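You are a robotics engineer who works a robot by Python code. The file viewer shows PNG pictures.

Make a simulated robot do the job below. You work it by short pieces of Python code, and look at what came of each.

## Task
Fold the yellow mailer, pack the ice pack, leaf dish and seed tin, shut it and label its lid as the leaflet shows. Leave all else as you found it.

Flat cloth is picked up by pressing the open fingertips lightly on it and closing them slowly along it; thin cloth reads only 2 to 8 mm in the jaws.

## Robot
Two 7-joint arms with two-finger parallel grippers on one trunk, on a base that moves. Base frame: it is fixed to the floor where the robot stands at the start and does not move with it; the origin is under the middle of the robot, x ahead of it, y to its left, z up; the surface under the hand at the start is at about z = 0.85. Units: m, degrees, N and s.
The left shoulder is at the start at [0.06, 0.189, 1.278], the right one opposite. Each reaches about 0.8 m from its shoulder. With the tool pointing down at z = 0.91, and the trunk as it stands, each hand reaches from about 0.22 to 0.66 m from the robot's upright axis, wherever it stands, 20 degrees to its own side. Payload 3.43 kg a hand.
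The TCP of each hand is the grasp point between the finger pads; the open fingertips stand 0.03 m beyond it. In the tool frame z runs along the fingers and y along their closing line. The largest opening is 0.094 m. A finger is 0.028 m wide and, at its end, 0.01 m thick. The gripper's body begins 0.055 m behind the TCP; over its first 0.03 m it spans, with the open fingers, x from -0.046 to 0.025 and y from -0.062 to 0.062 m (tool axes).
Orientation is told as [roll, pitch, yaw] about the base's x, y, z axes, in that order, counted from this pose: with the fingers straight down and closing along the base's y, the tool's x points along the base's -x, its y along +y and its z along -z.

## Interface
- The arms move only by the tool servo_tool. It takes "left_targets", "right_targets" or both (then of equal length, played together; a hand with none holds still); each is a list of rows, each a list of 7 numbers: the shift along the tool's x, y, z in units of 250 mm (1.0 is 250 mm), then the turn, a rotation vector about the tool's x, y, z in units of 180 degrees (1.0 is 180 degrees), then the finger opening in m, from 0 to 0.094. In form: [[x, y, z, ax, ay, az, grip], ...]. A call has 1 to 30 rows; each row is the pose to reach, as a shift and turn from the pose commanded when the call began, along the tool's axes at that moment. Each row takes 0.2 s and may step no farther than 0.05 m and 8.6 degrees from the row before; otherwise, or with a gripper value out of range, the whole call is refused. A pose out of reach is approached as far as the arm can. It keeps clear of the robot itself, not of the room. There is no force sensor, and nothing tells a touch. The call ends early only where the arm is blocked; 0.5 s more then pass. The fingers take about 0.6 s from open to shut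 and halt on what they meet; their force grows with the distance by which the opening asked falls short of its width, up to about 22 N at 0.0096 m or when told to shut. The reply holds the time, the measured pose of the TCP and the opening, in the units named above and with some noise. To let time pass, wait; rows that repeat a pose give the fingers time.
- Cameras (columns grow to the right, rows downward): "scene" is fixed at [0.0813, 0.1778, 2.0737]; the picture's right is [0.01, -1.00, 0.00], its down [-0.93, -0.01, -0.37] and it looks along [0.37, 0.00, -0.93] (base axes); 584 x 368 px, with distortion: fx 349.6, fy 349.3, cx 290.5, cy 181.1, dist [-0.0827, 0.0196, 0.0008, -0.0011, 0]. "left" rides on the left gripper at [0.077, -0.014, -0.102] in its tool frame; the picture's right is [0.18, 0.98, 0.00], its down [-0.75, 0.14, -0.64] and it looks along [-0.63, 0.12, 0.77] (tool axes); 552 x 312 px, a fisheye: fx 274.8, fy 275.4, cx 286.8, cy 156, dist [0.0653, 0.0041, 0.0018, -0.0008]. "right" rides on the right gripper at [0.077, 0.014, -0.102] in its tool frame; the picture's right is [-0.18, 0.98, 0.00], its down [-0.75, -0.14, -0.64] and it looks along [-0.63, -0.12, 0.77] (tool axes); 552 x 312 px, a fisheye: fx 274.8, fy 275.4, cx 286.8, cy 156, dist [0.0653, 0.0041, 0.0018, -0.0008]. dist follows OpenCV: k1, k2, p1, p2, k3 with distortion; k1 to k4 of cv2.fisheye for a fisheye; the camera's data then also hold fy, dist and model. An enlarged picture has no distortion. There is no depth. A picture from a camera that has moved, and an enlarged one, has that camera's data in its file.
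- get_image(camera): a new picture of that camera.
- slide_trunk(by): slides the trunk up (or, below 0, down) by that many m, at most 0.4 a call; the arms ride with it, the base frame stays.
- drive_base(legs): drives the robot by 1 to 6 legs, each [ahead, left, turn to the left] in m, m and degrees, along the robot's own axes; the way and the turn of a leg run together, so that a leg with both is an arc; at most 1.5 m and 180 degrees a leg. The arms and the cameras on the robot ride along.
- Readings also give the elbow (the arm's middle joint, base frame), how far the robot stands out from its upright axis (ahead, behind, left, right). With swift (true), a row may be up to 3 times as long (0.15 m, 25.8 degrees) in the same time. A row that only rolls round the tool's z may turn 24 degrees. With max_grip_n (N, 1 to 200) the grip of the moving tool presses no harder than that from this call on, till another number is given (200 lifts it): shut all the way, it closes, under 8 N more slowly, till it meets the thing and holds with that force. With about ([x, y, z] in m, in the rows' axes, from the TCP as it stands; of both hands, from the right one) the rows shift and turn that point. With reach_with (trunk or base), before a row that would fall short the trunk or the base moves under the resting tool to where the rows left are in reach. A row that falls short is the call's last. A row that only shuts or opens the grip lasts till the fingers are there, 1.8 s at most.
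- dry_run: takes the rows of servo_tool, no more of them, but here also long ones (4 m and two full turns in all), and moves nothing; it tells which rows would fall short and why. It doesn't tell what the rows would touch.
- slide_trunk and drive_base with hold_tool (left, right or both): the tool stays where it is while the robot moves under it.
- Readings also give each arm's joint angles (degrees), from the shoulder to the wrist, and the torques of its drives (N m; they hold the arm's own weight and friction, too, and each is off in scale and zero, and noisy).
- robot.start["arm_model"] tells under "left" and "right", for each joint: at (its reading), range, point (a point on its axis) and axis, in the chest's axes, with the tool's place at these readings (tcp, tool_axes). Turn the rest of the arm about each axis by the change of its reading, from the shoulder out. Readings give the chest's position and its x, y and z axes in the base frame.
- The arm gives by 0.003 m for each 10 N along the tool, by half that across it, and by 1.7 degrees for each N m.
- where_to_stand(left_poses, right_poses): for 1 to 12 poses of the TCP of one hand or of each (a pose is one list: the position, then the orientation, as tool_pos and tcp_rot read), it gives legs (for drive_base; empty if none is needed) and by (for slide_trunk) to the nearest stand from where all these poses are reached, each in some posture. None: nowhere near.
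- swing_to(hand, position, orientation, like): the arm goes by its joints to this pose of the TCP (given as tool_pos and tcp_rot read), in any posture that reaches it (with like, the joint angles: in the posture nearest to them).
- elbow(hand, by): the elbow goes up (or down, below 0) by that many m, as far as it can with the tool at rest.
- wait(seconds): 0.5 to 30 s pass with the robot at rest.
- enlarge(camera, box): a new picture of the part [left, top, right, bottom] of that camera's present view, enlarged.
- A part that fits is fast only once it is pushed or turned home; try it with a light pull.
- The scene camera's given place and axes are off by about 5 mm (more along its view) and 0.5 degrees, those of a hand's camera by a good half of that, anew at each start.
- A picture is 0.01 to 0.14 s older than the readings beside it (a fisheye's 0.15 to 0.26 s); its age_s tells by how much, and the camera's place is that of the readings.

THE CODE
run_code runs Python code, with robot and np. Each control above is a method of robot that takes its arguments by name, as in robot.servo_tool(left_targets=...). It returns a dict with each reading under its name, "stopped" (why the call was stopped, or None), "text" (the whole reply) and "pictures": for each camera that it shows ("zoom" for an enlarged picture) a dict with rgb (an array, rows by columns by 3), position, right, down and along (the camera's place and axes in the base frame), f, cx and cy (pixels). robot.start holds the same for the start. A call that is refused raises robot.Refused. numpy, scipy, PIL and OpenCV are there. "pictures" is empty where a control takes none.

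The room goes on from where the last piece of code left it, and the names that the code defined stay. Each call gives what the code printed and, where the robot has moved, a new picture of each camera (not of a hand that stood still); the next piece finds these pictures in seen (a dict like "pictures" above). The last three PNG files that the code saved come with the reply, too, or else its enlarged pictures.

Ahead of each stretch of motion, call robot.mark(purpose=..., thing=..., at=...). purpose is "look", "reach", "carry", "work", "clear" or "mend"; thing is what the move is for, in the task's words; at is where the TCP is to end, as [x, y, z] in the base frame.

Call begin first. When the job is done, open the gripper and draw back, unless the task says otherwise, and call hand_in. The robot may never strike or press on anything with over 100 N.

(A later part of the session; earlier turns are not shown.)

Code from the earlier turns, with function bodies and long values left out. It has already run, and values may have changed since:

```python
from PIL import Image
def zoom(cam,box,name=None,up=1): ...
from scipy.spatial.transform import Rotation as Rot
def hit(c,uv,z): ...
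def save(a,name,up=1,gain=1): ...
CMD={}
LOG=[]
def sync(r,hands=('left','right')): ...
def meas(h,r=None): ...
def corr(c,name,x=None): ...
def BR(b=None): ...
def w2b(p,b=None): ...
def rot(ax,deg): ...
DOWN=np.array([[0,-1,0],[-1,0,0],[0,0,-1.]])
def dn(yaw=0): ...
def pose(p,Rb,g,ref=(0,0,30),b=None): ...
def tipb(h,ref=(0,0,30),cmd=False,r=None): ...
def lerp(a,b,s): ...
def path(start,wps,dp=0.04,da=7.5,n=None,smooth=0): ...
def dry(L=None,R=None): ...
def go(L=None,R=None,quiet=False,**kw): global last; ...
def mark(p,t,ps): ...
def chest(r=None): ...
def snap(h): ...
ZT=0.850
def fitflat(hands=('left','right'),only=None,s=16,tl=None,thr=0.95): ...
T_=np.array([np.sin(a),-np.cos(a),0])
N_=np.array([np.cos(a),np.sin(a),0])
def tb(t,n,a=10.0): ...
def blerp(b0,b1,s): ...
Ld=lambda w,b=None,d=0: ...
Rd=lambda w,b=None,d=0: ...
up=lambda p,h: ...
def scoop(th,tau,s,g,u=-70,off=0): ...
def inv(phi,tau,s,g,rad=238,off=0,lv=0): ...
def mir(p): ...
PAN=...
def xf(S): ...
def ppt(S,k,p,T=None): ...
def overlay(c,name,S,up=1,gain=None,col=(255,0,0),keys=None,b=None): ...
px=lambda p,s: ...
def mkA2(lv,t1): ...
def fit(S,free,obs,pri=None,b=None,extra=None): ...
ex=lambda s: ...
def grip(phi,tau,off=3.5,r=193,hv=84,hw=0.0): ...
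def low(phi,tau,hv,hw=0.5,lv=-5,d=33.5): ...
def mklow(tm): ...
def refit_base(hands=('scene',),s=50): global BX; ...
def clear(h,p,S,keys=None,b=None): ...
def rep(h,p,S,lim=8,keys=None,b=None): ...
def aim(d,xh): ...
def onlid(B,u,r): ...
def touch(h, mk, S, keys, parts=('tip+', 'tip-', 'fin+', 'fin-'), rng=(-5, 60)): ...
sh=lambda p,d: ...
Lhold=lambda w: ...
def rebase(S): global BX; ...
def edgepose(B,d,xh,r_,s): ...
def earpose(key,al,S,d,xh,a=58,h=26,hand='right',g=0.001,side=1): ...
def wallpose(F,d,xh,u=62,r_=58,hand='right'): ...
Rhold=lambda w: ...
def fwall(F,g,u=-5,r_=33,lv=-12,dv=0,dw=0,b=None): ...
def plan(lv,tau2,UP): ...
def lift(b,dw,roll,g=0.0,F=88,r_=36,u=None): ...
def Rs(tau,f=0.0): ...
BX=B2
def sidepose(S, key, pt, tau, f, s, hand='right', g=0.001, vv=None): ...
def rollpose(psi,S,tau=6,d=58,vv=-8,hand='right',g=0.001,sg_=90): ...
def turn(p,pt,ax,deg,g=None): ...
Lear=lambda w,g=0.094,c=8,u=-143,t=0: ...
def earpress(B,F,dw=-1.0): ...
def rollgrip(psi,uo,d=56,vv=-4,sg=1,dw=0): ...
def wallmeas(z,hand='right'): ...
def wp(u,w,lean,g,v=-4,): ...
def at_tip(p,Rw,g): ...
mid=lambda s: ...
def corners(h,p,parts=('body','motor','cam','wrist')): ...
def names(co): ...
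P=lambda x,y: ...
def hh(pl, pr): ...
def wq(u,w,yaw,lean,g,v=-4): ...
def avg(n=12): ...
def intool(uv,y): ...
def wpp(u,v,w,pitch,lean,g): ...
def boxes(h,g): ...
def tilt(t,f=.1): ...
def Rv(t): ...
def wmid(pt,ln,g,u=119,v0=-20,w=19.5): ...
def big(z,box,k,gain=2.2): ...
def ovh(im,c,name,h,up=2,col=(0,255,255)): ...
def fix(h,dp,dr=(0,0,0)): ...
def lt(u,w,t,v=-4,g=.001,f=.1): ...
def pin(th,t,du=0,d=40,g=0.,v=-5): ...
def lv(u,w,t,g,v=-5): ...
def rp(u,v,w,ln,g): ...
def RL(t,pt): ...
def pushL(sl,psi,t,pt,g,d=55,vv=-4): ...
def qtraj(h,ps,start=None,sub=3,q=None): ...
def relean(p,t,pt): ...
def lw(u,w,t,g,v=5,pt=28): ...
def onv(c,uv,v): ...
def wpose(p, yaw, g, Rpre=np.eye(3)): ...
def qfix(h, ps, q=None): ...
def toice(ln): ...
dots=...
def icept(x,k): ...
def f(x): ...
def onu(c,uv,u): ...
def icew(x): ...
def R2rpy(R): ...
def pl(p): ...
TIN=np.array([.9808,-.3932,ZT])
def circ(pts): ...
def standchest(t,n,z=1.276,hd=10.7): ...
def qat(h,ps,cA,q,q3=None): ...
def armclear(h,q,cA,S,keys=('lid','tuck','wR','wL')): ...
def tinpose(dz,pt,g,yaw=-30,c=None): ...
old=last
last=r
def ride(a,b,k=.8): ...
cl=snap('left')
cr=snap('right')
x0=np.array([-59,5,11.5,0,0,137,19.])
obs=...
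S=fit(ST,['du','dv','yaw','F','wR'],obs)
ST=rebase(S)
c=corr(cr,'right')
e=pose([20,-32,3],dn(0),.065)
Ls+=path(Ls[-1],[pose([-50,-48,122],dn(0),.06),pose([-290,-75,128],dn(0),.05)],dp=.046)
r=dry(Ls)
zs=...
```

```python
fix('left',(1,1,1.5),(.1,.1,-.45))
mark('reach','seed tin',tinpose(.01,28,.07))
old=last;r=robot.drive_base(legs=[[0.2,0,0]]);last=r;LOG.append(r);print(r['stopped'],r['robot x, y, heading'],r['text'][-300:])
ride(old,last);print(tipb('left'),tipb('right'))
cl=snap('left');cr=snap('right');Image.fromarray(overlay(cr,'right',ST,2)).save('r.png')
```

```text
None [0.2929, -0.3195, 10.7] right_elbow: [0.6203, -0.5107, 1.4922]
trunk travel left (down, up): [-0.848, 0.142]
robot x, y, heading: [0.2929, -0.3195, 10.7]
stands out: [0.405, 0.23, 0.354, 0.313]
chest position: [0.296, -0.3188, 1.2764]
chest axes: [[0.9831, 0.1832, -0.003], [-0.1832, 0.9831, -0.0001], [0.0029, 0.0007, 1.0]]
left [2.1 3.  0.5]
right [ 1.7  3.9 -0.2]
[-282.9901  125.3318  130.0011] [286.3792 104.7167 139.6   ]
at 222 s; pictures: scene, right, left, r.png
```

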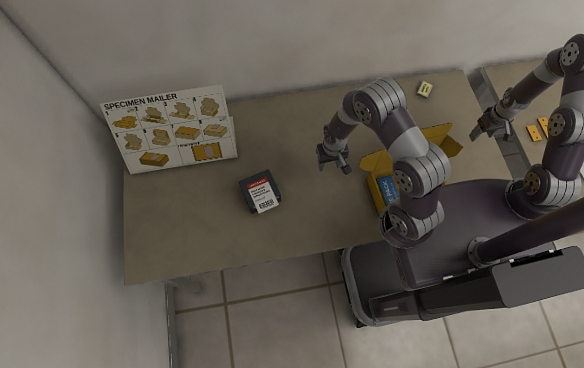

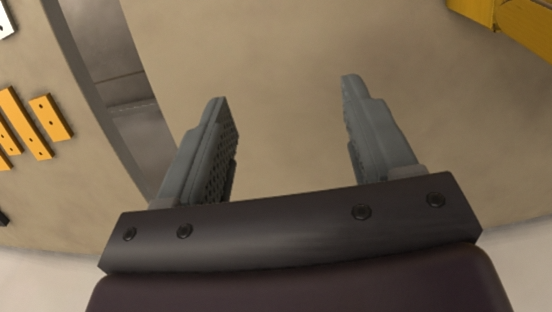

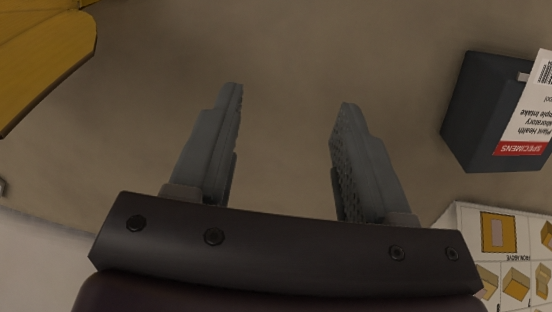

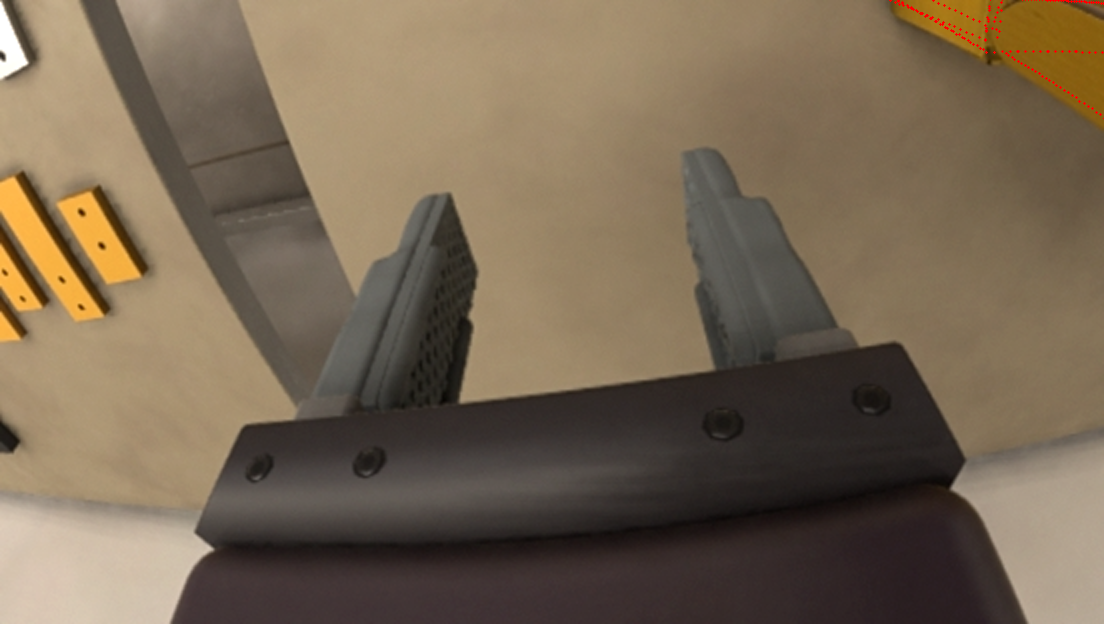

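```python
TINh=TIN+[.002,-.004,0]
Ra=tuple(CMD['right'])
for pt in(12,16,20,25):
    hov=tinpose(.065,pt,.08,c=TINh);hov=(hov[0]+hov[1]@[0,0,-.0],hov[1],hov[2])
    m=(Ra[0]*.5+hov[0]*.5+[0.01,-.03,.02],lerp(Ra,hov,.35)[1],.07)
    Rr=path(Ra,[m,hov],dp=.045,smooth=1);q=qat('right',Rr+[tinpose(.008,pt,.07,c=TINh)],chest(),last['right_joint angles'])
    print(pt,q[-2:].round(0).tolist(),min(armclear('right',x[:7],chest(),ST)[0] for x in q));dry(R=Rr+[tinpose(.035,pt,.07,c=TINh),tinpose(.008,pt,.07,c=TINh)])
    print('  place:',rep('right',pose([52,38,8],rot('u',pt)@dn(0),.056),ST,14))
```

```text
12 [[-2.0, 86.0, 3.0, 33.0, -11.0, 50.0, 49.0, 0.0], [-2.0, 102.0, 0.0, 13.0, -10.0, 55.0, 47.0, 2.0]] 101
dry: every row is in reach
  place: tip-/base:3 tip+/base:3 tip+/table:5 tip-/table:5 bar/sR:9 bar/IR:9 bar/SR:13
16 [[-3.0, 82.0, 3.0, 42.0, -16.0, 42.0, 55.0, 0.0], [-3.0, 95.0, 3.0, 25.0, -15.0, 46.0, 53.0, 0.0]] 109
dry: every row is in reach
  place: tip+/base:2 tip-/base:2 tip+/table:4 tip-/table:4 bar/sR:7 bar/IR:7 bar/SR:12
20 [[-4.0, 80.0, 3.0, 49.0, -24.0, 36.0, 63.0, 0.0], [-4.0, 91.0, 3.0, 36.0, -23.0, 37.0, 62.0, 0.0]] 118
dry: every row is in reach
  place: tip+/base:1 tip-/base:1 tip+/table:3 tip-/table:3 bar/IR:5 bar/sR:5 cam/F:10 bar/SR:11 body/sR:14 body/IR:14
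25 [[-5.0, 78.0, 3.0, 55.0, -36.0, 31.0, 75.0, 0.0], [-5.0, 89.0, 3.0, 44.0, -36.0, 31.0, 75.0, 0.0]] 121
dry: every row is in reach
  place: tip-/base:1 tip+/base:1 tip+/table:2 tip-/table:2 cam/F:3 bar/IR:5 bar/sR:5 body/sR:11 body/IR:11 bar/SR:11 bar/eFR:12
at 222 s; pictures: scene
```

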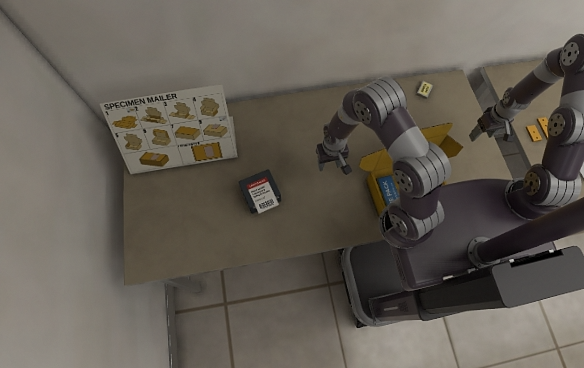

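```python
pt=16;hov=tinpose(.062,pt,.078,c=TINh);hov=(hov[0]-np.r_[hov[1][:2,2],0]*.05,hov[1],hov[2])
m=(Ra[0]*.5+hov[0]*.5+[0.01,-.03,.02],lerp(Ra,hov,.4)[1],.07)
Rr=path(Ra,[m,hov],dp=.045,smooth=1);print([rep('right',p,ST,30) for p in Rr]);r=dry(R=Rr)
if 'every row' in r['text']:
    go(R=Rr);zt=zoom('right',[170,10,390,230]);save(zt['rgb'],'a.png',2,1.5)
```

```text
['', '', '', '', '', '', '', '']
dry: every row is in reach
t 225.2 stopped None chest z 1.2755
  right [ 0.9611 -0.3868  0.9414] [-0.3, -16.1, -29.9] gap 0.0778 err [-2.6 -0.6  0.6] [-0.3  0.1  0. ] 
     q [-4.1, 84.1, -8.8, 57.5, -19.1, 37.0, 58.7] tq [0.82, -19.51, -9.19, -1.9, -0.22, -0.2, -0.03]
at 225 s; pictures: scene, right, a.png
```

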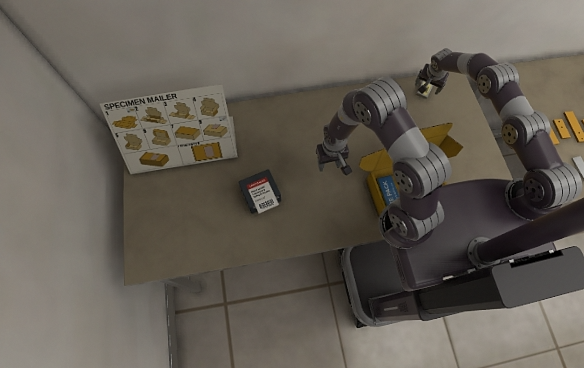

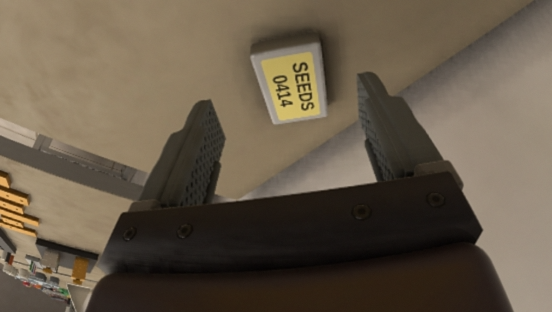

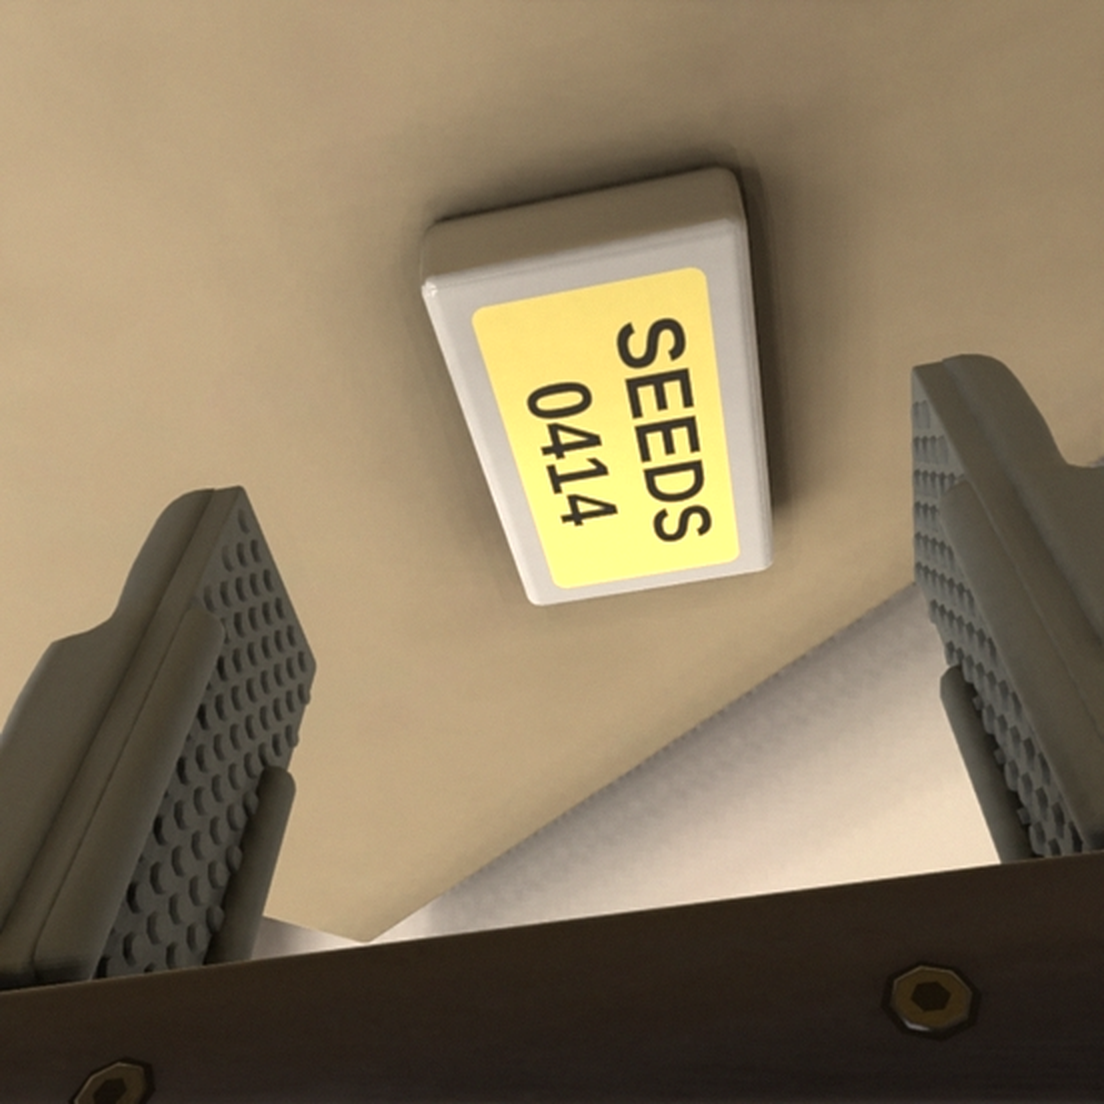

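```python
import inspect
print(TIN,TINh,tipb('right'),meas('right'))
c=corr(zt,'right')
for h in (.018,.022,.026,.03):
    W=np.array([hit(c,P(*q),ZT+h) for q in [(424,290),(745,219),(773,567),(531,606)]])
    print(h,W.mean(0).round(4),[round(np.linalg.norm(W[i]-W[(i+1)%4])*1000,1) for i in range(4)], np.degrees(np.arctan2(*(W[2]+W[3]-W[0]-W[1])[[1,0]])).round(1))
print([hit(c,P(*q),ZT).round(4) for q in [(430,228),(730,168)]])
save(zt['rgb'],'a.png',2)
r=robot.get_image(camera='right');save(r['pictures']['right']['rgb'],'b.png',2)
r=robot.get_image(camera='scene');save(r['pictures']['scene']['rgb'],'c.png',2)
```

```text
[ 0.9808 -0.3932  0.85  ] [ 0.9828 -0.3972  0.85  ] [229.3776 398.7377  62.577 ] (array([ 0.9611, -0.3868,  0.9414]), array([[-0.8329,  0.4997,  0.2378],
       [ 0.4789,  0.8662, -0.1428],
       [-0.2773, -0.005 , -0.9608]]))
0.018 [ 0.995  -0.4019  0.868 ] [np.float64(45.2), np.float64(70.9), np.float64(45.4), np.float64(69.7)] -29.6
0.022 [ 0.992  -0.3998  0.872 ] [np.float64(44.0), np.float64(69.0), np.float64(44.1), np.float64(67.9)] -29.6
0.026 [ 0.989  -0.3978  0.876 ] [np.float64(42.8), np.float64(67.1), np.float64(42.9), np.float64(66.0)] -29.6
0.03 [ 0.986  -0.3957  0.88  ] [np.float64(41.6), np.float64(65.2), np.float64(41.7), np.float64(64.1)] -29.6
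[array([ 0.9557, -0.4058,  0.85  ]), array([ 0.9779, -0.3664,  0.85  ])]
at 225 s; pictures: a.png, b.png, c.png
```

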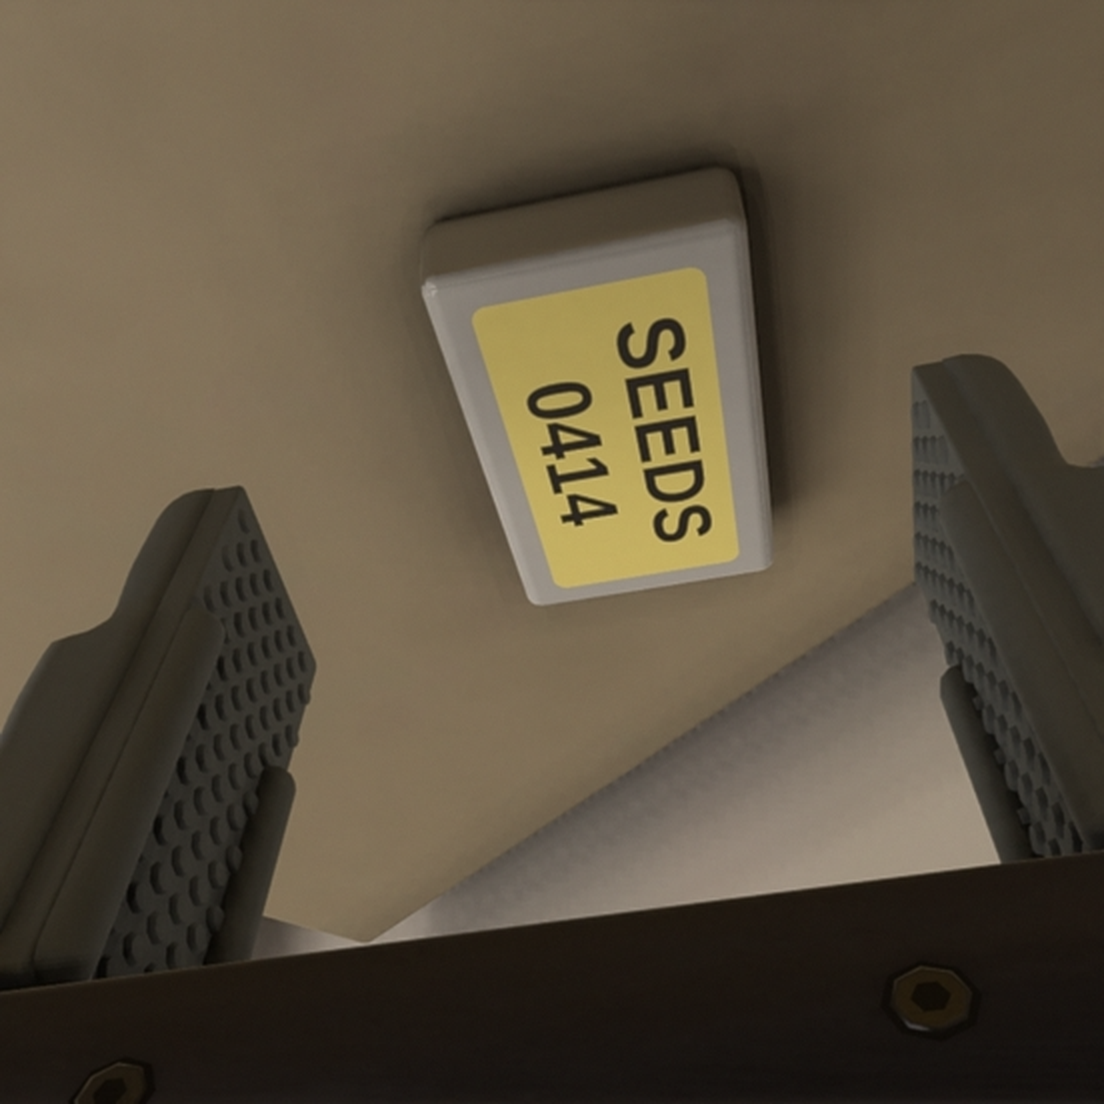

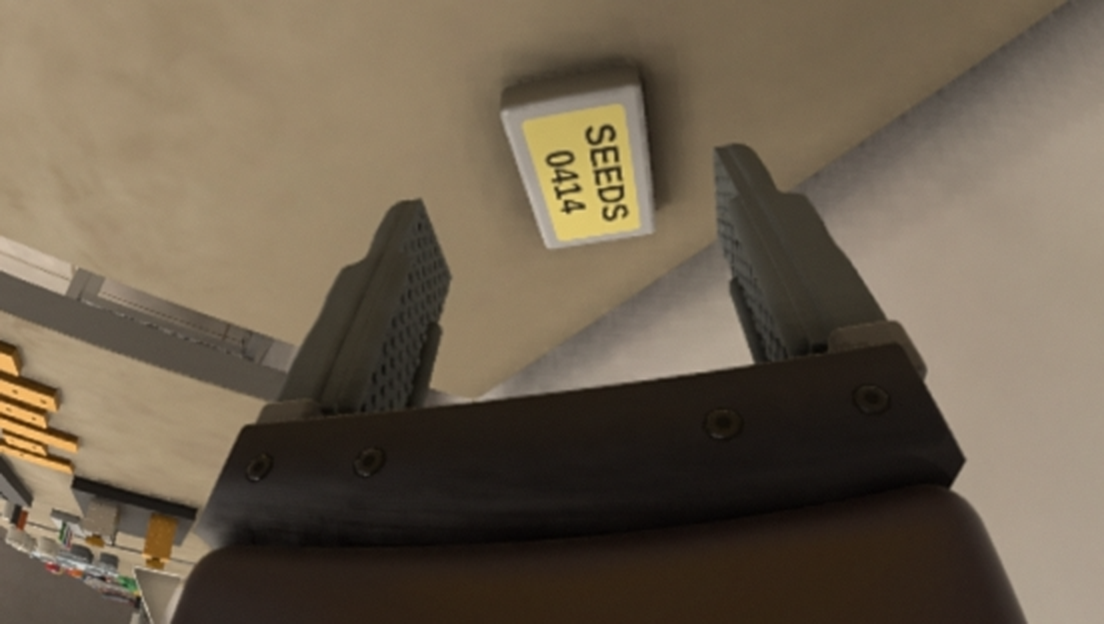

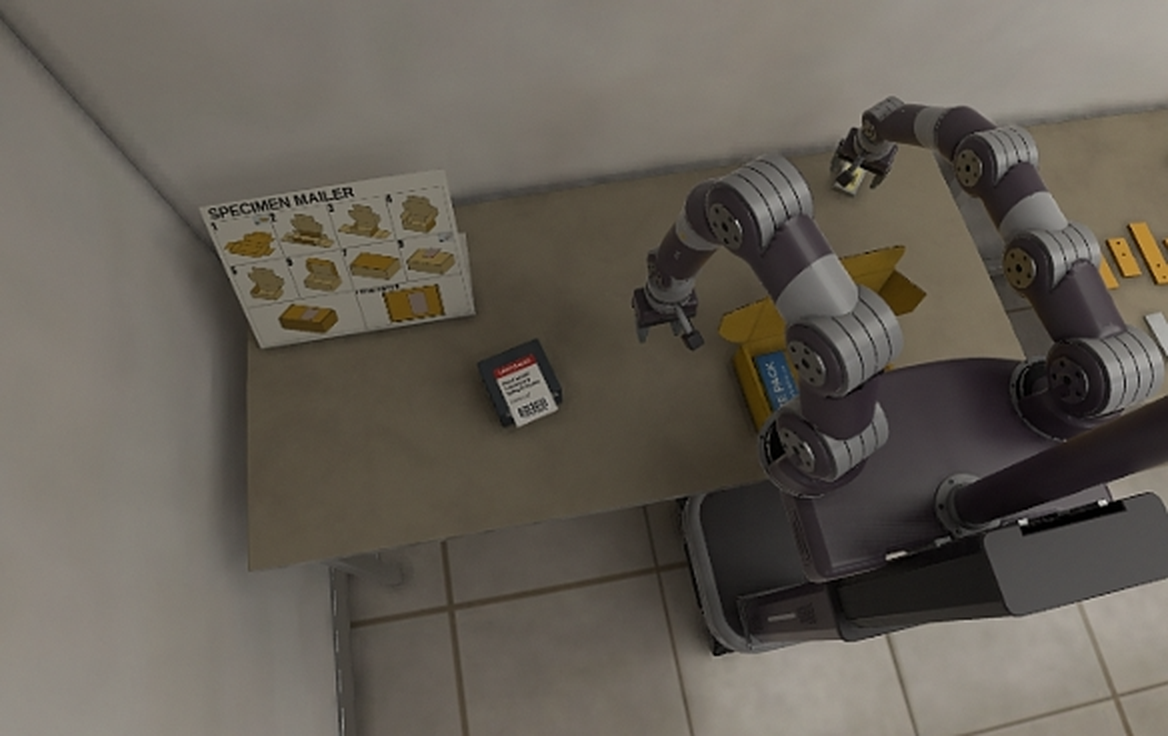

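```python
TINc=np.array([0.9945,-0.4015,ZT])
print(CMD['right'][0]-meas('right')[0])
for pt in (16,20):
    g=tinpose(.0075,pt,.072,c=TINc)
    w=[tinpose(.035,pt,.076,c=TINc+[-.004,.002,0]),g]
    r=dry(R=path(CMD['right'],w,dp=.025))
print(last['right_joint angles'],last['right_elbow'] if 'right_elbow' in last else last.keys())
```

```text
[ 0.0026  0.0006 -0.0006]
dry: every row is in reach
dry: every row is in reach
[-4.1, 84.1, -8.8, 57.5, -19.1, 37.0, 58.7] [0.6944, -0.4165, 1.3002]
at 225 s; pictures: scene
```

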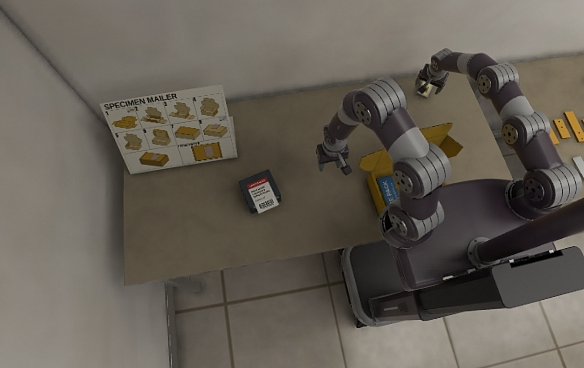

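```python
fix('right',(-2,-.5,.5))
g=tinpose(.0068,16,.070,c=TINc)
w=[tinpose(.035,16,.076,c=TINc+[-.004,.002,0]),g]
mark('reach','seed tin',g)
go(R=path(CMD['right'],w,dp=.022,smooth=1))
print((meas('right')[0]-CMD['right'][0])*1000)
go(R=[(g[0],g[1],0.0)],max_grip_n=14)
r=robot.get_image(camera='right');save(r['pictures']['right']['rgb'],'b.png',2)
```

```text
t: 226.4
left_tool_pos: [0.5814, 0.0457, 1.0094]
left_tcp_rot: [0.4, 0.2, 12.8]
left_finger_gap: 0.0503
left_joint angles: [21.7, 21.0, 40.2, 104.7, -1.2, 14.1, -18.4]
left_joint torques: [0.95, -9.94, -7.9, -2.15, -0.06, -0.01, 0.0]
left_elbow: [0.4982, -0.0123, 1.4697]
right_tool_pos: [0.9868, -0.3969, 0.8895]
right_tcp_rot: [0.1, -16.0, -30.1]
right_finger_gap: 0.0704
right_joint angles: [-2.3, 111.5, -15.4, 17.7, -13.1, 54.8, 49.4]
right_joint torques: [0.26, -19.63, -9.51, -2.58, -0.34, -0.28, 0.06]
right_elbow: [0.6801, -0.4303, 1.1644]
right hand out of reach, approached as far as the arm can: row 3 (row 3: joint 6 at its end (1 is at the shoulder); short by 0.006 m and 0.0 degrees)
right joints allow a turn about the tool's z of: [120.0, -220.0]
trunk travel left (down, up): [-0.848, 0.142]
robot x, y, heading: [0.2928, -0.3196, 10.7]
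stands out: [0.714, 0.23, 0.355, 0.256]
chest position: [0.2952, -0.3193, 1.2751]
chest axes: [[0.9831, 0.1832, -0.0022], [-0.1832, 0.9831, -0.0005], [0.0021, 0.0009, 1.0]]
t 226.4 stopped None chest z 1.2751
  left [0.5814 0.0457 1.0094] [0.4, 0.2, 12.8] gap 0.0503 err [-3.4  1.2 -0.5] [0.2 0.2 0.1] 
     q [21.7, 21.0, 40.2, 104.7, -1.2, 14.1, -18.4] tq [0.95, -9.94, -7.9, -2.15, -0.06, -0.01, 0.0]
  right [ 0.9868 -0.3969  0.8895] [0.1, -16.0, -30.1] gap 0.0704 err [-0.5  0.5  3.9] [ 0.1 -0.  -0.1] 
     q [-2.3, 111.5, -15.4, 17.7, -13.1, 54.8, 49.4] tq [0.26, -19.63, -9.51, -2.58, -0.34, -0.28, 0.06]
Traceback (most recent call last):
  File "code191", line 5, in <module>
    go(R=path(CMD['right'],w,dp=.022,smooth=1))
    ~~^^^^^^^^^^^^^^^^^^^^^^^^^^^^^^^^^^^^^^^^^
  File "code11", line 51, in go
    print(last['text']);show(last);raise RuntimeError('stopped')
                                   ^^^^^^^^^^^^^^^^^^^^^^^^^^^^^
RuntimeError: stopped
at 226 s; pictures: scene, right
```

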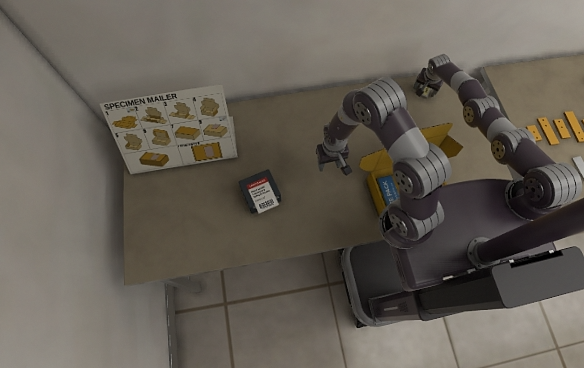

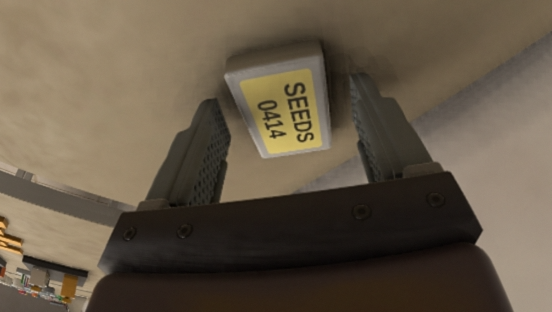

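```python
sync(last,('right',))
g=tinpose(.0078,20,.066,c=TINc-[.0026,-.0015,0])
r=dry(R=[g])
if 'every row' in r['text']:
    go(R=[g])
    go(R=[(g[0],g[1],0.0)],max_grip_n=14)
    r=robot.get_image(camera='right');save(r['pictures']['right']['rgb'],'b.png',2)
```

```text
dry: every row is in reach
t 228.0 stopped None chest z 1.2769
  right [ 0.9816 -0.3938  0.8874] [0.0, -20.5, -29.7] gap 0.0664 err [-1.4  1.1  1.4] [-0.2 -0.4  0.3] 
     q [-3.7, 98.1, -10.1, 41.3, -23.3, 38.0, 60.9] tq [0.52, -20.15, -9.05, -1.99, -0.2, -0.12, -0.01]
t 229.3 stopped None chest z 1.2769
  right [ 0.9801 -0.3934  0.8862] [-0.2, -20.2, -29.8] gap 0.0473 err [-2.9  1.5  0.2] [-0.3 -0.1  0.1] 
     q [-3.8, 98.2, -10.1, 41.1, -23.0, 38.2, 60.7] tq [0.31, -19.27, -9.26, -2.17, -0.06, -0.13, -0.06]
at 229 s; pictures: scene, right, b.png
```

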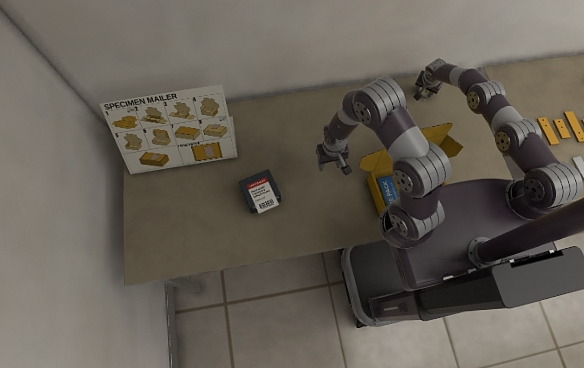

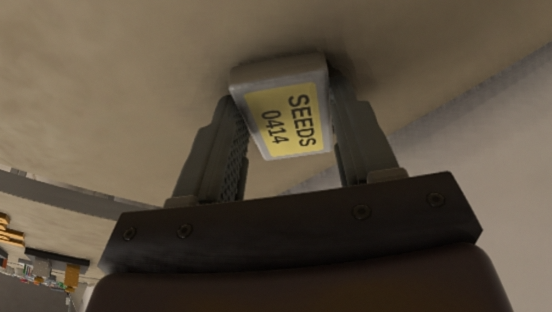

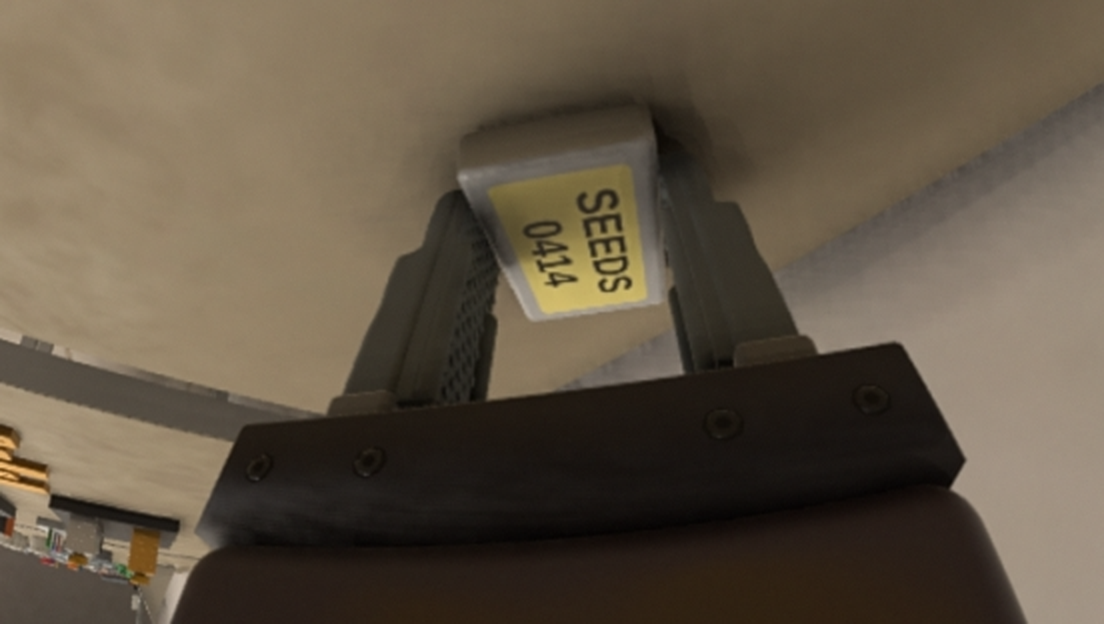

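```python
gT=meas('right');GT=[gT[0].copy(),gT[1].copy()]
TINrel=gT[1].T@(np.array([0.9955,-0.4022,ZT])-gT[0]);print('tin foot centre in tool',TINrel*1000)
fix('right',(-2,1,.5))
c0=CMD['right']
w=[up(c0,.03),pose([250,375,125],rot('u',20)@dn(0),0.0)]
w[1]=(w[1][0],Rot.from_euler('z',BX['a']+30,degrees=True).as_matrix()@c0[1],0.0)
pp=path(c0,w,dp=.03,smooth=1);r=dry(R=pp)
print(w[1][1].round(2),(BR()@rot('u',20)@dn(0)).round(2))
print(PAN)
```

```text
tin foot centre in tool [-4.1462  0.157  40.0977]
dry: every row is in reach
[[-0.91 -0.23  0.33]
 [-0.21  0.97  0.08]
 [-0.34  0.   -0.94]] [[-0.91 -0.23  0.33]
 [-0.21  0.97  0.08]
 [-0.34  0.   -0.94]]
{'base': (None, None, None, [(-124, -81), (124, -81), (124, 81), (-124, 81)]), 'F': ('base', (0, -81), (-1, 0, 0), [(-122, -81), (-122, -157), (-10, -157), (-7, -149), (0, -146.5), (7, -149), (10, -157), (122, -157), (122, -81)]), 'B': ('base', (0, 81), (1, 0, 0), [(-122, 81), (122, 81), (122, 158), (-122, 158)]), 'lid': ('B', (0, 158), (1, 0, 0), [(-114, 158), (114, 158), (114, 316.4), (-114, 316.4)]), 'tuck': ('lid', (0, 316.4), (1, 0, 0), [(-109, 316.4), (109, 316.4), (109, 368), (103, 381), (90, 387), (-90, 387), (-103, 381), (-109, 368)]), 'eBR': ('B', (121.5, 0), (0, -1, 0), [(121.5, 84), (194, 84.5), (198.5, 88.5), (198.5, 139.6), (174, 152), (121.5, 155.5)]), 'eFR': ('F', (121.5, 0), (0, -1, 0), [(121.5, -84), (194, -84.5), (198.5, -88.5), (198.5, -139.6), (174, -152), (121.5, -155.5)]), 'wR': ('lid', (113.5, 0), (0, -1, 0), [(113.5, 160), (124, 162), (135, 168), (147, 179), (159, 192), (170, 208), (181.5, 227), (181.5, 286), (113.5, 309)]), 'SR': ('base', (124, 0), (0, -1, 0), [(124, -82), (202, -82), (202, 82), (124, 82)]), 'sR': ('SR', (202, 0), (0, -1, 0), [(202, -78.5), (208, -78.5), (208, 78.5), (202, 78.5)]),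 'IR': ('sR', (208, 0), (0, -1, 0), [(208, -78.5), (283, -75.4), (283, 75.4), (208, 78.5)]), 'eBL': ('B', (-121.5, 0), (0, 1, 0), [(-121.5, 84), (-194, 84.5), (-198.5, 88.5), (-198.5, 139.6), (-174, 152), (-121.5, 155.5)]), 'eFL': ('F', (-121.5, 0), (0, 1, 0), [(-121.5, -84), (-194, -84.5), (-198.5, -88.5), (-198.5, -139.6), (-174, -152), (-121.5, -155.5)]), 'wL': ('lid', (-113.5, 0), (0, 1, 0), [(-113.5, 160), (-124, 162), (-135, 168), (-147, 179), (-159, 192), (-170, 208), (-181.5, 227), (-181.5, 286), (-113.5, 309)]), 'SL': ('base', (-124, 0), (0, 1, 0), [(-124, -82), (-202, -82), (-202, 82), (-124, 82)]), 'sL': ('SL', (-202, 0), (0, 1, 0), [(-202, -78.5), (-208, -78.5), (-208, 78.5), (-202, 78.5)]), 'IL': ('sL', (-208, 0), (0, 1, 0), [(-208, -78.5), (-283, -75.4), (-283, 75.4), (-208, 78.5)])}
at 229 s; pictures: scene
```

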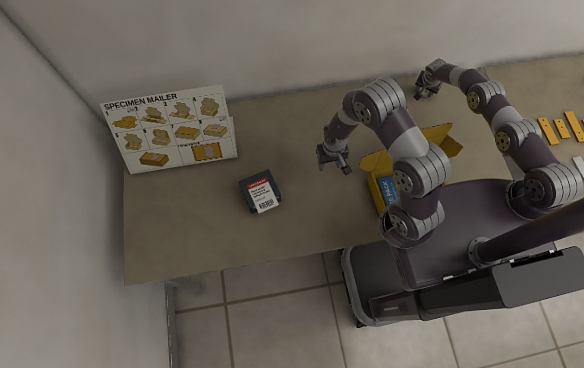

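```python
w=[up(c0,.03),pose([272,372,120],rot('u',20)@dn(0),0.0)]
pp=path(c0,w,dp=.03,smooth=1);r=dry(R=pp)
assert 'every row' in r['text']
mark('carry','seed tin',w[-1])
go(R=pp)
r=robot.get_image(camera='right');save(r['pictures']['right']['rgb'],'b.png',2)
```

```text
dry: every row is in reach
t 231.3 stopped None chest z 1.2768
  right [ 0.9411 -0.4409  1.0007] [-0.4, -20.2, 13.5] gap 0.0473 err [-0.9  0.1  2.5] [-0.3 -0.3  0.2] 
     q [6.1, 63.7, -2.5, 83.1, 10.4, 15.7, -18.6] tq [0.53, -18.62, -8.61, -1.38, -0.07, -0.45, 0.06]
at 231 s; pictures: scene, right, b.png
```

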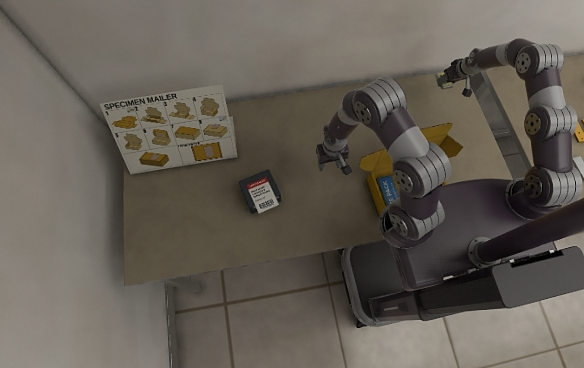

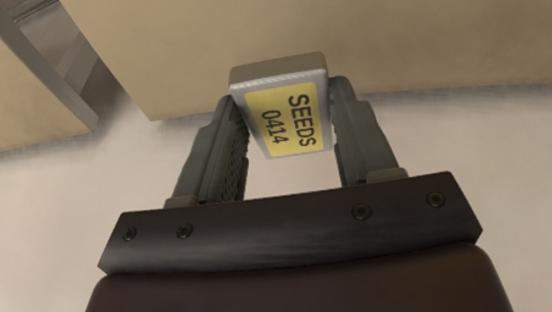

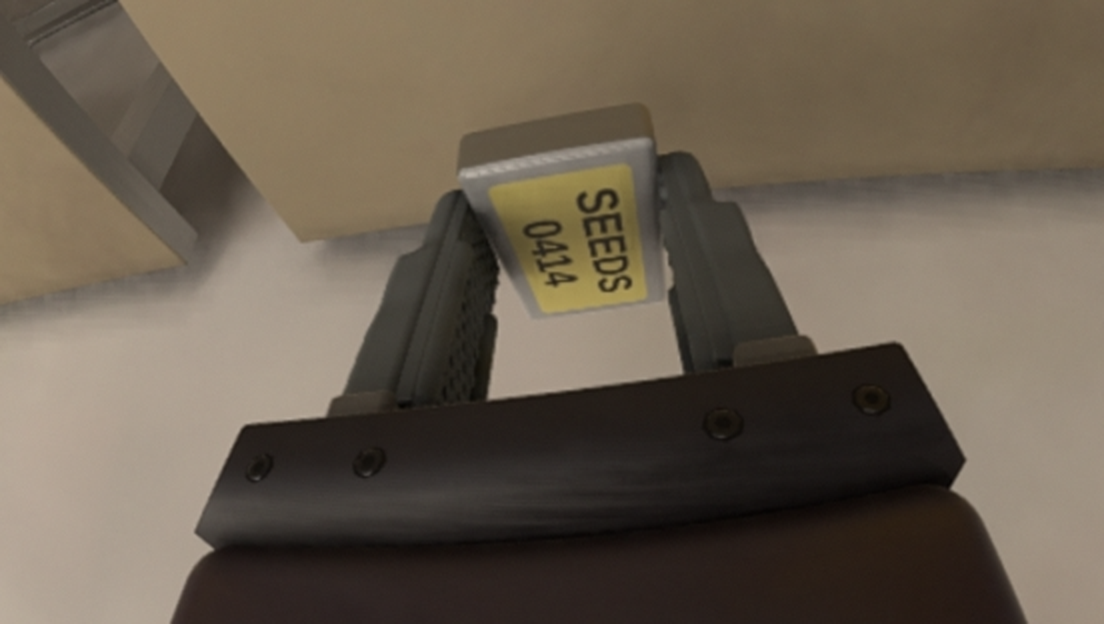

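```python
def wingpose(h,S,g,d=52,y=271.5):
    k='wR' if h=='right' else 'wL';sg=1 if h=='right' else -1
    T=xf(S);R,t=T[k];p=ppt(S,k,[(sg*(113.5+d),y)],T)[0]
    return pose(p,R@aim([0,-1,0],[sg,0,0]),g)
def sw(**k): s=dict(ST);s.update(k);return s
print(DOWN,T_,N_)
for h in('left','right'):
    print([ (j['range']) for j in robot.start['arm_model'][h]['joints']] if 'joints' in robot.start['arm_model'][h] else robot.start['arm_model'][h].keys())
x,y,hd=last['robot x, y, heading'];t0,n0=np.array([x,y,0])@np.r_[T_[:2],0],np.array([x,y,0])@np.r_[N_[:2],0];print(t0,n0)
print(w2b(np.array([x,y,ZT])))
seqL=[wingpose('left',sw(wL=a),.007) for a in(0,30,60,92)]+[wingpose('left',sw(wL=92,lid=l),.007) for l in(15,30,45,59)]
seqR=[wingpose('right',sw(wR=a),.007) for a in(46,60,75,92)]+[wingpose('right',sw(wR=92,lid=l),.007) for l in(15,30,45,59)]
hv=np.array([np.cos(np.radians(hd)),np.sin(np.radians(hd)),0])
for back,z in((.25,1.276),(.3,1.276),(.35,1.276),(.3,1.35)):
    cA=(np.array([x,y,z])-hv*back,Rot.from_euler('z',hd,degrees=True).as_matrix())
    print('back',back,z)
    print(qat('left',seqL,cA,[10,30,20,100,0,30,60]).round(0))
    print(qat('right',seqR,cA,[-10,30,-20,100,0,30,-30]).round(0))
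```

```text
[[ 0. -1.  0.]
 [-1.  0.  0.]
 [ 0.  0. -1.]] [ 0.1736 -0.9848  0.    ] [0.9848 0.1736 0.    ]
dict_keys(['at', 'range', 'point', 'axis', 'slides', 'tcp', 'tool_axes'])
dict_keys(['at', 'range', 'point', 'axis', 'slides', 'tcp', 'tool_axes'])
0.3655887442835789 0.2328537524996236
[   5.4715 -242.5007    0.    ]
back 0.25 1.276
[[ -0.  52.  20.  49.   0.  62. -87.   0.]
 [ -1.  47.  20.  61.   0.  56. -57.   0.]
 [ -4.  44.  20.  68.   1.  52. -24.   0.]
 [ -7.  43.  20.  69.   1.  52.  11.   0.]
 [ -9.  34.  20.  95.  -6.  21.  18.   0.]
 [-12.  33.  20. 115.  26. -14. -10.   0.]
 [-15.  44.  20. 125.  15. -49.   6.   0.]
 [-19.  61.  20. 125.  18. -79.  11.   0.]]
[[ -7.  67. -20.  83.   0.  54. -40.   0.]
 [ -8.  66. -20.  86.   0.  53. -25.   0.]
 [ -9.  65. -20.  87.   1.  52.  -9.   0.]
 [-11.  65. -20.  87.   1.  52.  10.   0.]
 [-13.  56. -20. 113.  -5.  21.  17.   0.]
 [-15.  55. -20. 133.  23. -14.  -9.   0.]
 [-18.  65. -20. 144.  14. -49.   5.   0.]
 [-22.  81. -20. 144.  16. -79.  10.   0.]]
back 0.3 1.276
[[ -0.  75.  17.   5.   0.  86. -87.   1.]
 [ -1.  59.  20.  35.   0.  70. -57.   0.]
 [ -3.  54.  20.  46.   0.  64. -24.   0.]
 [ -6.  53.  20.  47.   1.  63.  10.   0.]
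 [ -8.  40.  20.  80.  -4.  29.  15.   0.]
 [-10.  37.  20. 102.  51.  -7. -37.   0.]
 [-13.  44.  20. 115.  16. -39.   2.   0.]
 [-16.  58.  20. 116.  16. -69.   7.   0.]]
[[ -6.  78. -20.  59.   0.  67. -41.   0.]
 [ -7.  76. -20.  63.   0.  65. -26.   0.]
 [ -8.  75. -20.  65.   0.  64.  -9.   0.]
 [-10.  75. -20.  65.   1.  64.   9.   0.]
 [-11.  62. -20.  99.  -3.  29.  14.   0.]
 [-13.  59. -20. 121.  45.  -6. -33.   0.]
 [-15.  66. -20. 133.  13. -39.   2.   0.]
 [-18.  79. -20. 135.  13. -69.   6.   0.]]
back 0.35 1.276
[[  -0.   84.   -1.   14.    0.   79.  -87.   18.]
 [  -1.   81.    6.   11.    0.   83.  -57.    8.]
 [  -3.   77.   13.    7.    0.   85.  -25.    3.]
 [  -6.   76.   15.    6.    1.   86.   10.    2.]
 [  -7.   48.   20.   63.   -3.   39.   14.    0.]
 [  -9.   42.   20.   89.  -49.    6.   61.    0.]
 [ -11.   46.   20.  103. -162.   30.  177.    0.]
 [ -13.   58.   20.  107. -165.   59.  183.    0.]]
[[ -6.  92. -16.  22.   0.  83. -41.   9.]
 [ -6.  92. -17.  22.   0.  84. -26.   6.]
 [ -8.  93. -18.  22.   0.  85. -10.   4.]
 [ -9.  93. -18.  22.   0.  85.   9.   4.]
 [-10. 122. -20. -34.  -1. 102.   9.   0.]
 [-12. 139. -20. -61.  -4.  96.  10.   0.]
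 [-13. 156. -20. -75.  -7.  80.  12.   0.]
 [-15. 170. -20. -79. -12.  56.  16.   0.]]
back 0.3 1.35
[[ -0.  84.  14.   6.   0.  78. -87.   2.]
 [ -1.  68.  20.  31.   0.  64. -57.   0.]
 [ -3.  63.  20.  43.   0.  58. -25.   0.]
 [ -6.  62.  20.  45.   1.  57.  10.   0.]
 [ -8.  51.  20.  78.  -5.  22.  17.   0.]
 [-10.  50.  20.  98.  24. -13. -10.   0.]
 [-13.  59.  20. 107.  14. -45.   4.   0.]
 [-16.  73.  20. 105.  16. -71.   8.   0.]]
[[ -6.  86. -20.  56.   0.  61. -41.   0.]
 [ -7.  84. -20.  60.   0.  59. -26.   0.]
 [ -8.  83. -20.  63.   0.  58.  -9.   0.]
 [-10.  83. -20.  63.   1.  58.   9.   0.]
 [-11.  72. -20.  96.  -4.  22.  15.   0.]
 [-13.  71. -20. 116.  21. -13.  -9.   0.]
 [-15.  79. -20. 126.  12. -45.   4.   0.]
 [-18.  93. -20. 124.  13. -71.   7.   0.]]
at 231 s; pictures: none, as the robot has not moved
```

```python
for h in('left','right'): print(robot.start['arm_model'][h]['range'])
for back,z in((.2,1.276),(.22,1.30),(.22,1.36),(.25,1.36),(.25,1.40)):
    cA=(np.array([x,y,z])-hv*back,Rot.from_euler('z',hd,degrees=True).as_matrix())
    print('back',back,z)
    print(qat('left',seqL,cA,[10,30,20,100,0,30,60],q3=10).round(0)[[0,1,3,5,6,7]])
    print(qat('right',seqR,cA,[-10,30,-20,100,0,30,-30],q3=-10).round(0)[[0,3,5,6,7]])
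print(w2b(np.array(last['chest position'])))
```

```text
[[-129.0, 129.0], [-18.0, 155.0], [-26.0, 95.0], [2.0, 147.0], [-164.0, 164.0], [-115.0, 55.0], [-172.0, 172.0]]
[[-129.0, 129.0], [-18.0, 155.0], [-26.0, 95.0], [2.0, 147.0], [-164.0, 164.0], [-115.0, 55.0], [-172.0, 172.0]]
back 0.2 1.276
[[ -0.  47.  10.  77.   0.  49. -87.   0.]
 [ -1.  43.  10.  86.   0.  44. -56.   0.]
 [ -8.  41.  10.  92.   1.  41.  11.   0.]
 [-14.  36.  10. 132.  17. -24.   1.   0.]
 [-19.  51.  10. 141.  16. -61.  11.   0.]
 [-25.  71.  10. 138.  22. -90.  19.   0.]]
[[ -7.  54. -10.  95.   0.  44. -40.   0.]
 [-12.  53. -10.  98.   1.  43.  11.   0.]
 [-18.  48. -10. 139.  17. -22.  -0.   0.]
 [-22.  61. -10. 148.  15. -59.  10.   0.]
 [-27.  80. -10. 147.  20. -89.  17.   0.]]
back 0.22 1.3
[[ -0.  53.  10.  70.   0.  50. -87.   0.]
 [ -1.  49.  10.  79.   0.  45. -57.   0.]
 [ -7.  46.  10.  86.   1.  42.  11.   0.]
 [-13.  42.  10. 126.  16. -24.   1.   0.]
 [-17.  55.  10. 134.  15. -59.  10.   0.]
 [-22.  74.  10. 132.  20. -87.  16.   0.]]
[[ -7.  60. -10.  89.   0.  45. -40.   0.]
 [-12.  58. -10.  92.   1.  43.  11.   0.]
 [-17.  53. -10. 133.  16. -22.  -0.   0.]
 [-20.  66. -10. 142.  14. -58.   8.   0.]
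 [-25.  83. -10. 140.  18. -86.  14.   0.]]
back 0.22 1.36
[[ -0.  61.  10.  67.   0.  45. -87.   0.]
 [ -1.  57.  10.  77.   0.  40. -57.   0.]
 [ -7.  55.  10.  84.   1.  35.  11.   0.]
 [-13.  54.  10. 121.  13. -30.   5.   0.]
 [-17.  68.  10. 126.  14. -64.  11.   0.]
 [-22.  85.  10. 121.  20. -87.  16.   0.]]
[[ -7.  68. -10.  87.   0.  39. -40.   0.]
 [-12.  66. -10.  90.   1.  37.  10.   0.]
 [-17.  65. -10. 129.  13. -29.   4.   0.]
 [-20.  78. -10. 134.  13. -62.  10.   0.]
 [-25.  94. -10. 130.  18. -86.  14.   0.]]
back 0.25 1.36
[[ -0.  67.  10.  54.   0.  53. -87.   0.]
 [ -1.  62.  10.  66.   0.  46. -57.   0.]
 [ -7.  58.  10.  74.   1.  42.  11.   0.]
 [-12.  55.  10. 115.  14. -25.   2.   0.]
 [-15.  67.  10. 121.  14. -57.   8.   0.]
 [-19.  82.  10. 117.  18. -82.  12.   0.]]
[[ -7.  72. -10.  76.   0.  46. -40.   0.]
 [-11.  70. -10.  80.   1.  44.  10.   0.]
 [-15.  65. -10. 122.  14. -23.   1.   0.]
 [-18.  77. -10. 129.  12. -56.   7.   0.]
 [-22.  92. -10. 125.  16. -80.  11.   0.]]
back 0.25 1.4
[[ -0.  73.  10.  50.   0.  51. -87.   0.]
 [ -1.  68.  10.  62.   0.  44. -57.   0.]
 [ -7.  64.  10.  71.   1.  39.  11.   0.]
 [-12.  62.  10. 110.  13. -28.   3.   0.]
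 [-15.  74.  10. 115.  13. -59.   9.   0.]
 [-19.  89.  10. 109.  18. -81.  12.   0.]]
[[ -7.  78. -10.  72.   0.  44. -40.   0.]
 [-11.  76. -10.  77.   1.  41.  10.   0.]
 [-15.  73. -10. 118.  12. -26.   2.   0.]
 [-18.  84. -10. 123.  12. -57.   7.   0.]
 [-22.  99. -10. 118.  16. -80.  10.   0.]]
[   6.0666 -241.7159  426.8   ]
at 231 s; pictures: none, as the robot has not moved
```

```python
tgt=pose([262,137,120],rot('u',20)@dn(0),0.0)
mark('carry','seed tin',tgt)
old=last;r=robot.drive_base(legs=[[-0.235,0,0]]);last=r;LOG.append(r);print(r['text']);ride(old,last)
print(tipb('left'),tipb('right'))
ims=[]
for cam in('left','right','scene'):
    c=robot.get_image(camera=cam)['pictures'][cam];globals()['c_'+cam]=c
    save(overlay(c,cam,ST,2,keys=['base','F','B','lid','tuck','wR','wL','SR','SL']),cam+'.png')
```

```text
t: 233.5
left_tool_pos: [0.352, 0.002, 1.0108]
left_tcp_rot: [0.3, 0.1, 12.8]
left_finger_gap: 0.0503
left_joint angles: [21.7, 21.3, 40.4, 104.5, -1.2, 13.8, -18.4]
left_joint torques: [0.22, -10.24, -8.09, -2.39, -0.04, 0.05, 0.04]
left_elbow: [0.2695, -0.0513, 1.4691]
right_tool_pos: [0.7095, -0.4852, 1.0025]
right_tcp_rot: [-0.2, -20.3, 13.6]
right_finger_gap: 0.0473
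right_joint angles: [6.2, 63.6, -2.5, 83.3, 10.5, 15.6, -18.7]
right_joint torques: [0.2, -18.36, -8.85, -1.6, -0.03, -0.37, 0.04]
right_elbow: [0.4543, -0.5145, 1.3944]
trunk travel left (down, up): [-0.85, 0.14]
robot x, y, heading: [0.0631, -0.3628, 10.9]
stands out: [0.638, 0.253, 0.354, 0.289]
chest position: [0.0644, -0.3618, 1.2781]
chest axes: [[0.9828, 0.1849, -0.0007], [-0.1849, 0.9828, -0.0002], [0.0006, 0.0003, 1.0]]
left [-1.8 -0.3  0.9]
right [-3.2 -3.2  4.3]
[-294.2551 -111.4431  130.8005] [261.9266 135.753  124.3635]
at 234 s; pictures: scene, right, left, left.png, right.png, scene.png
```

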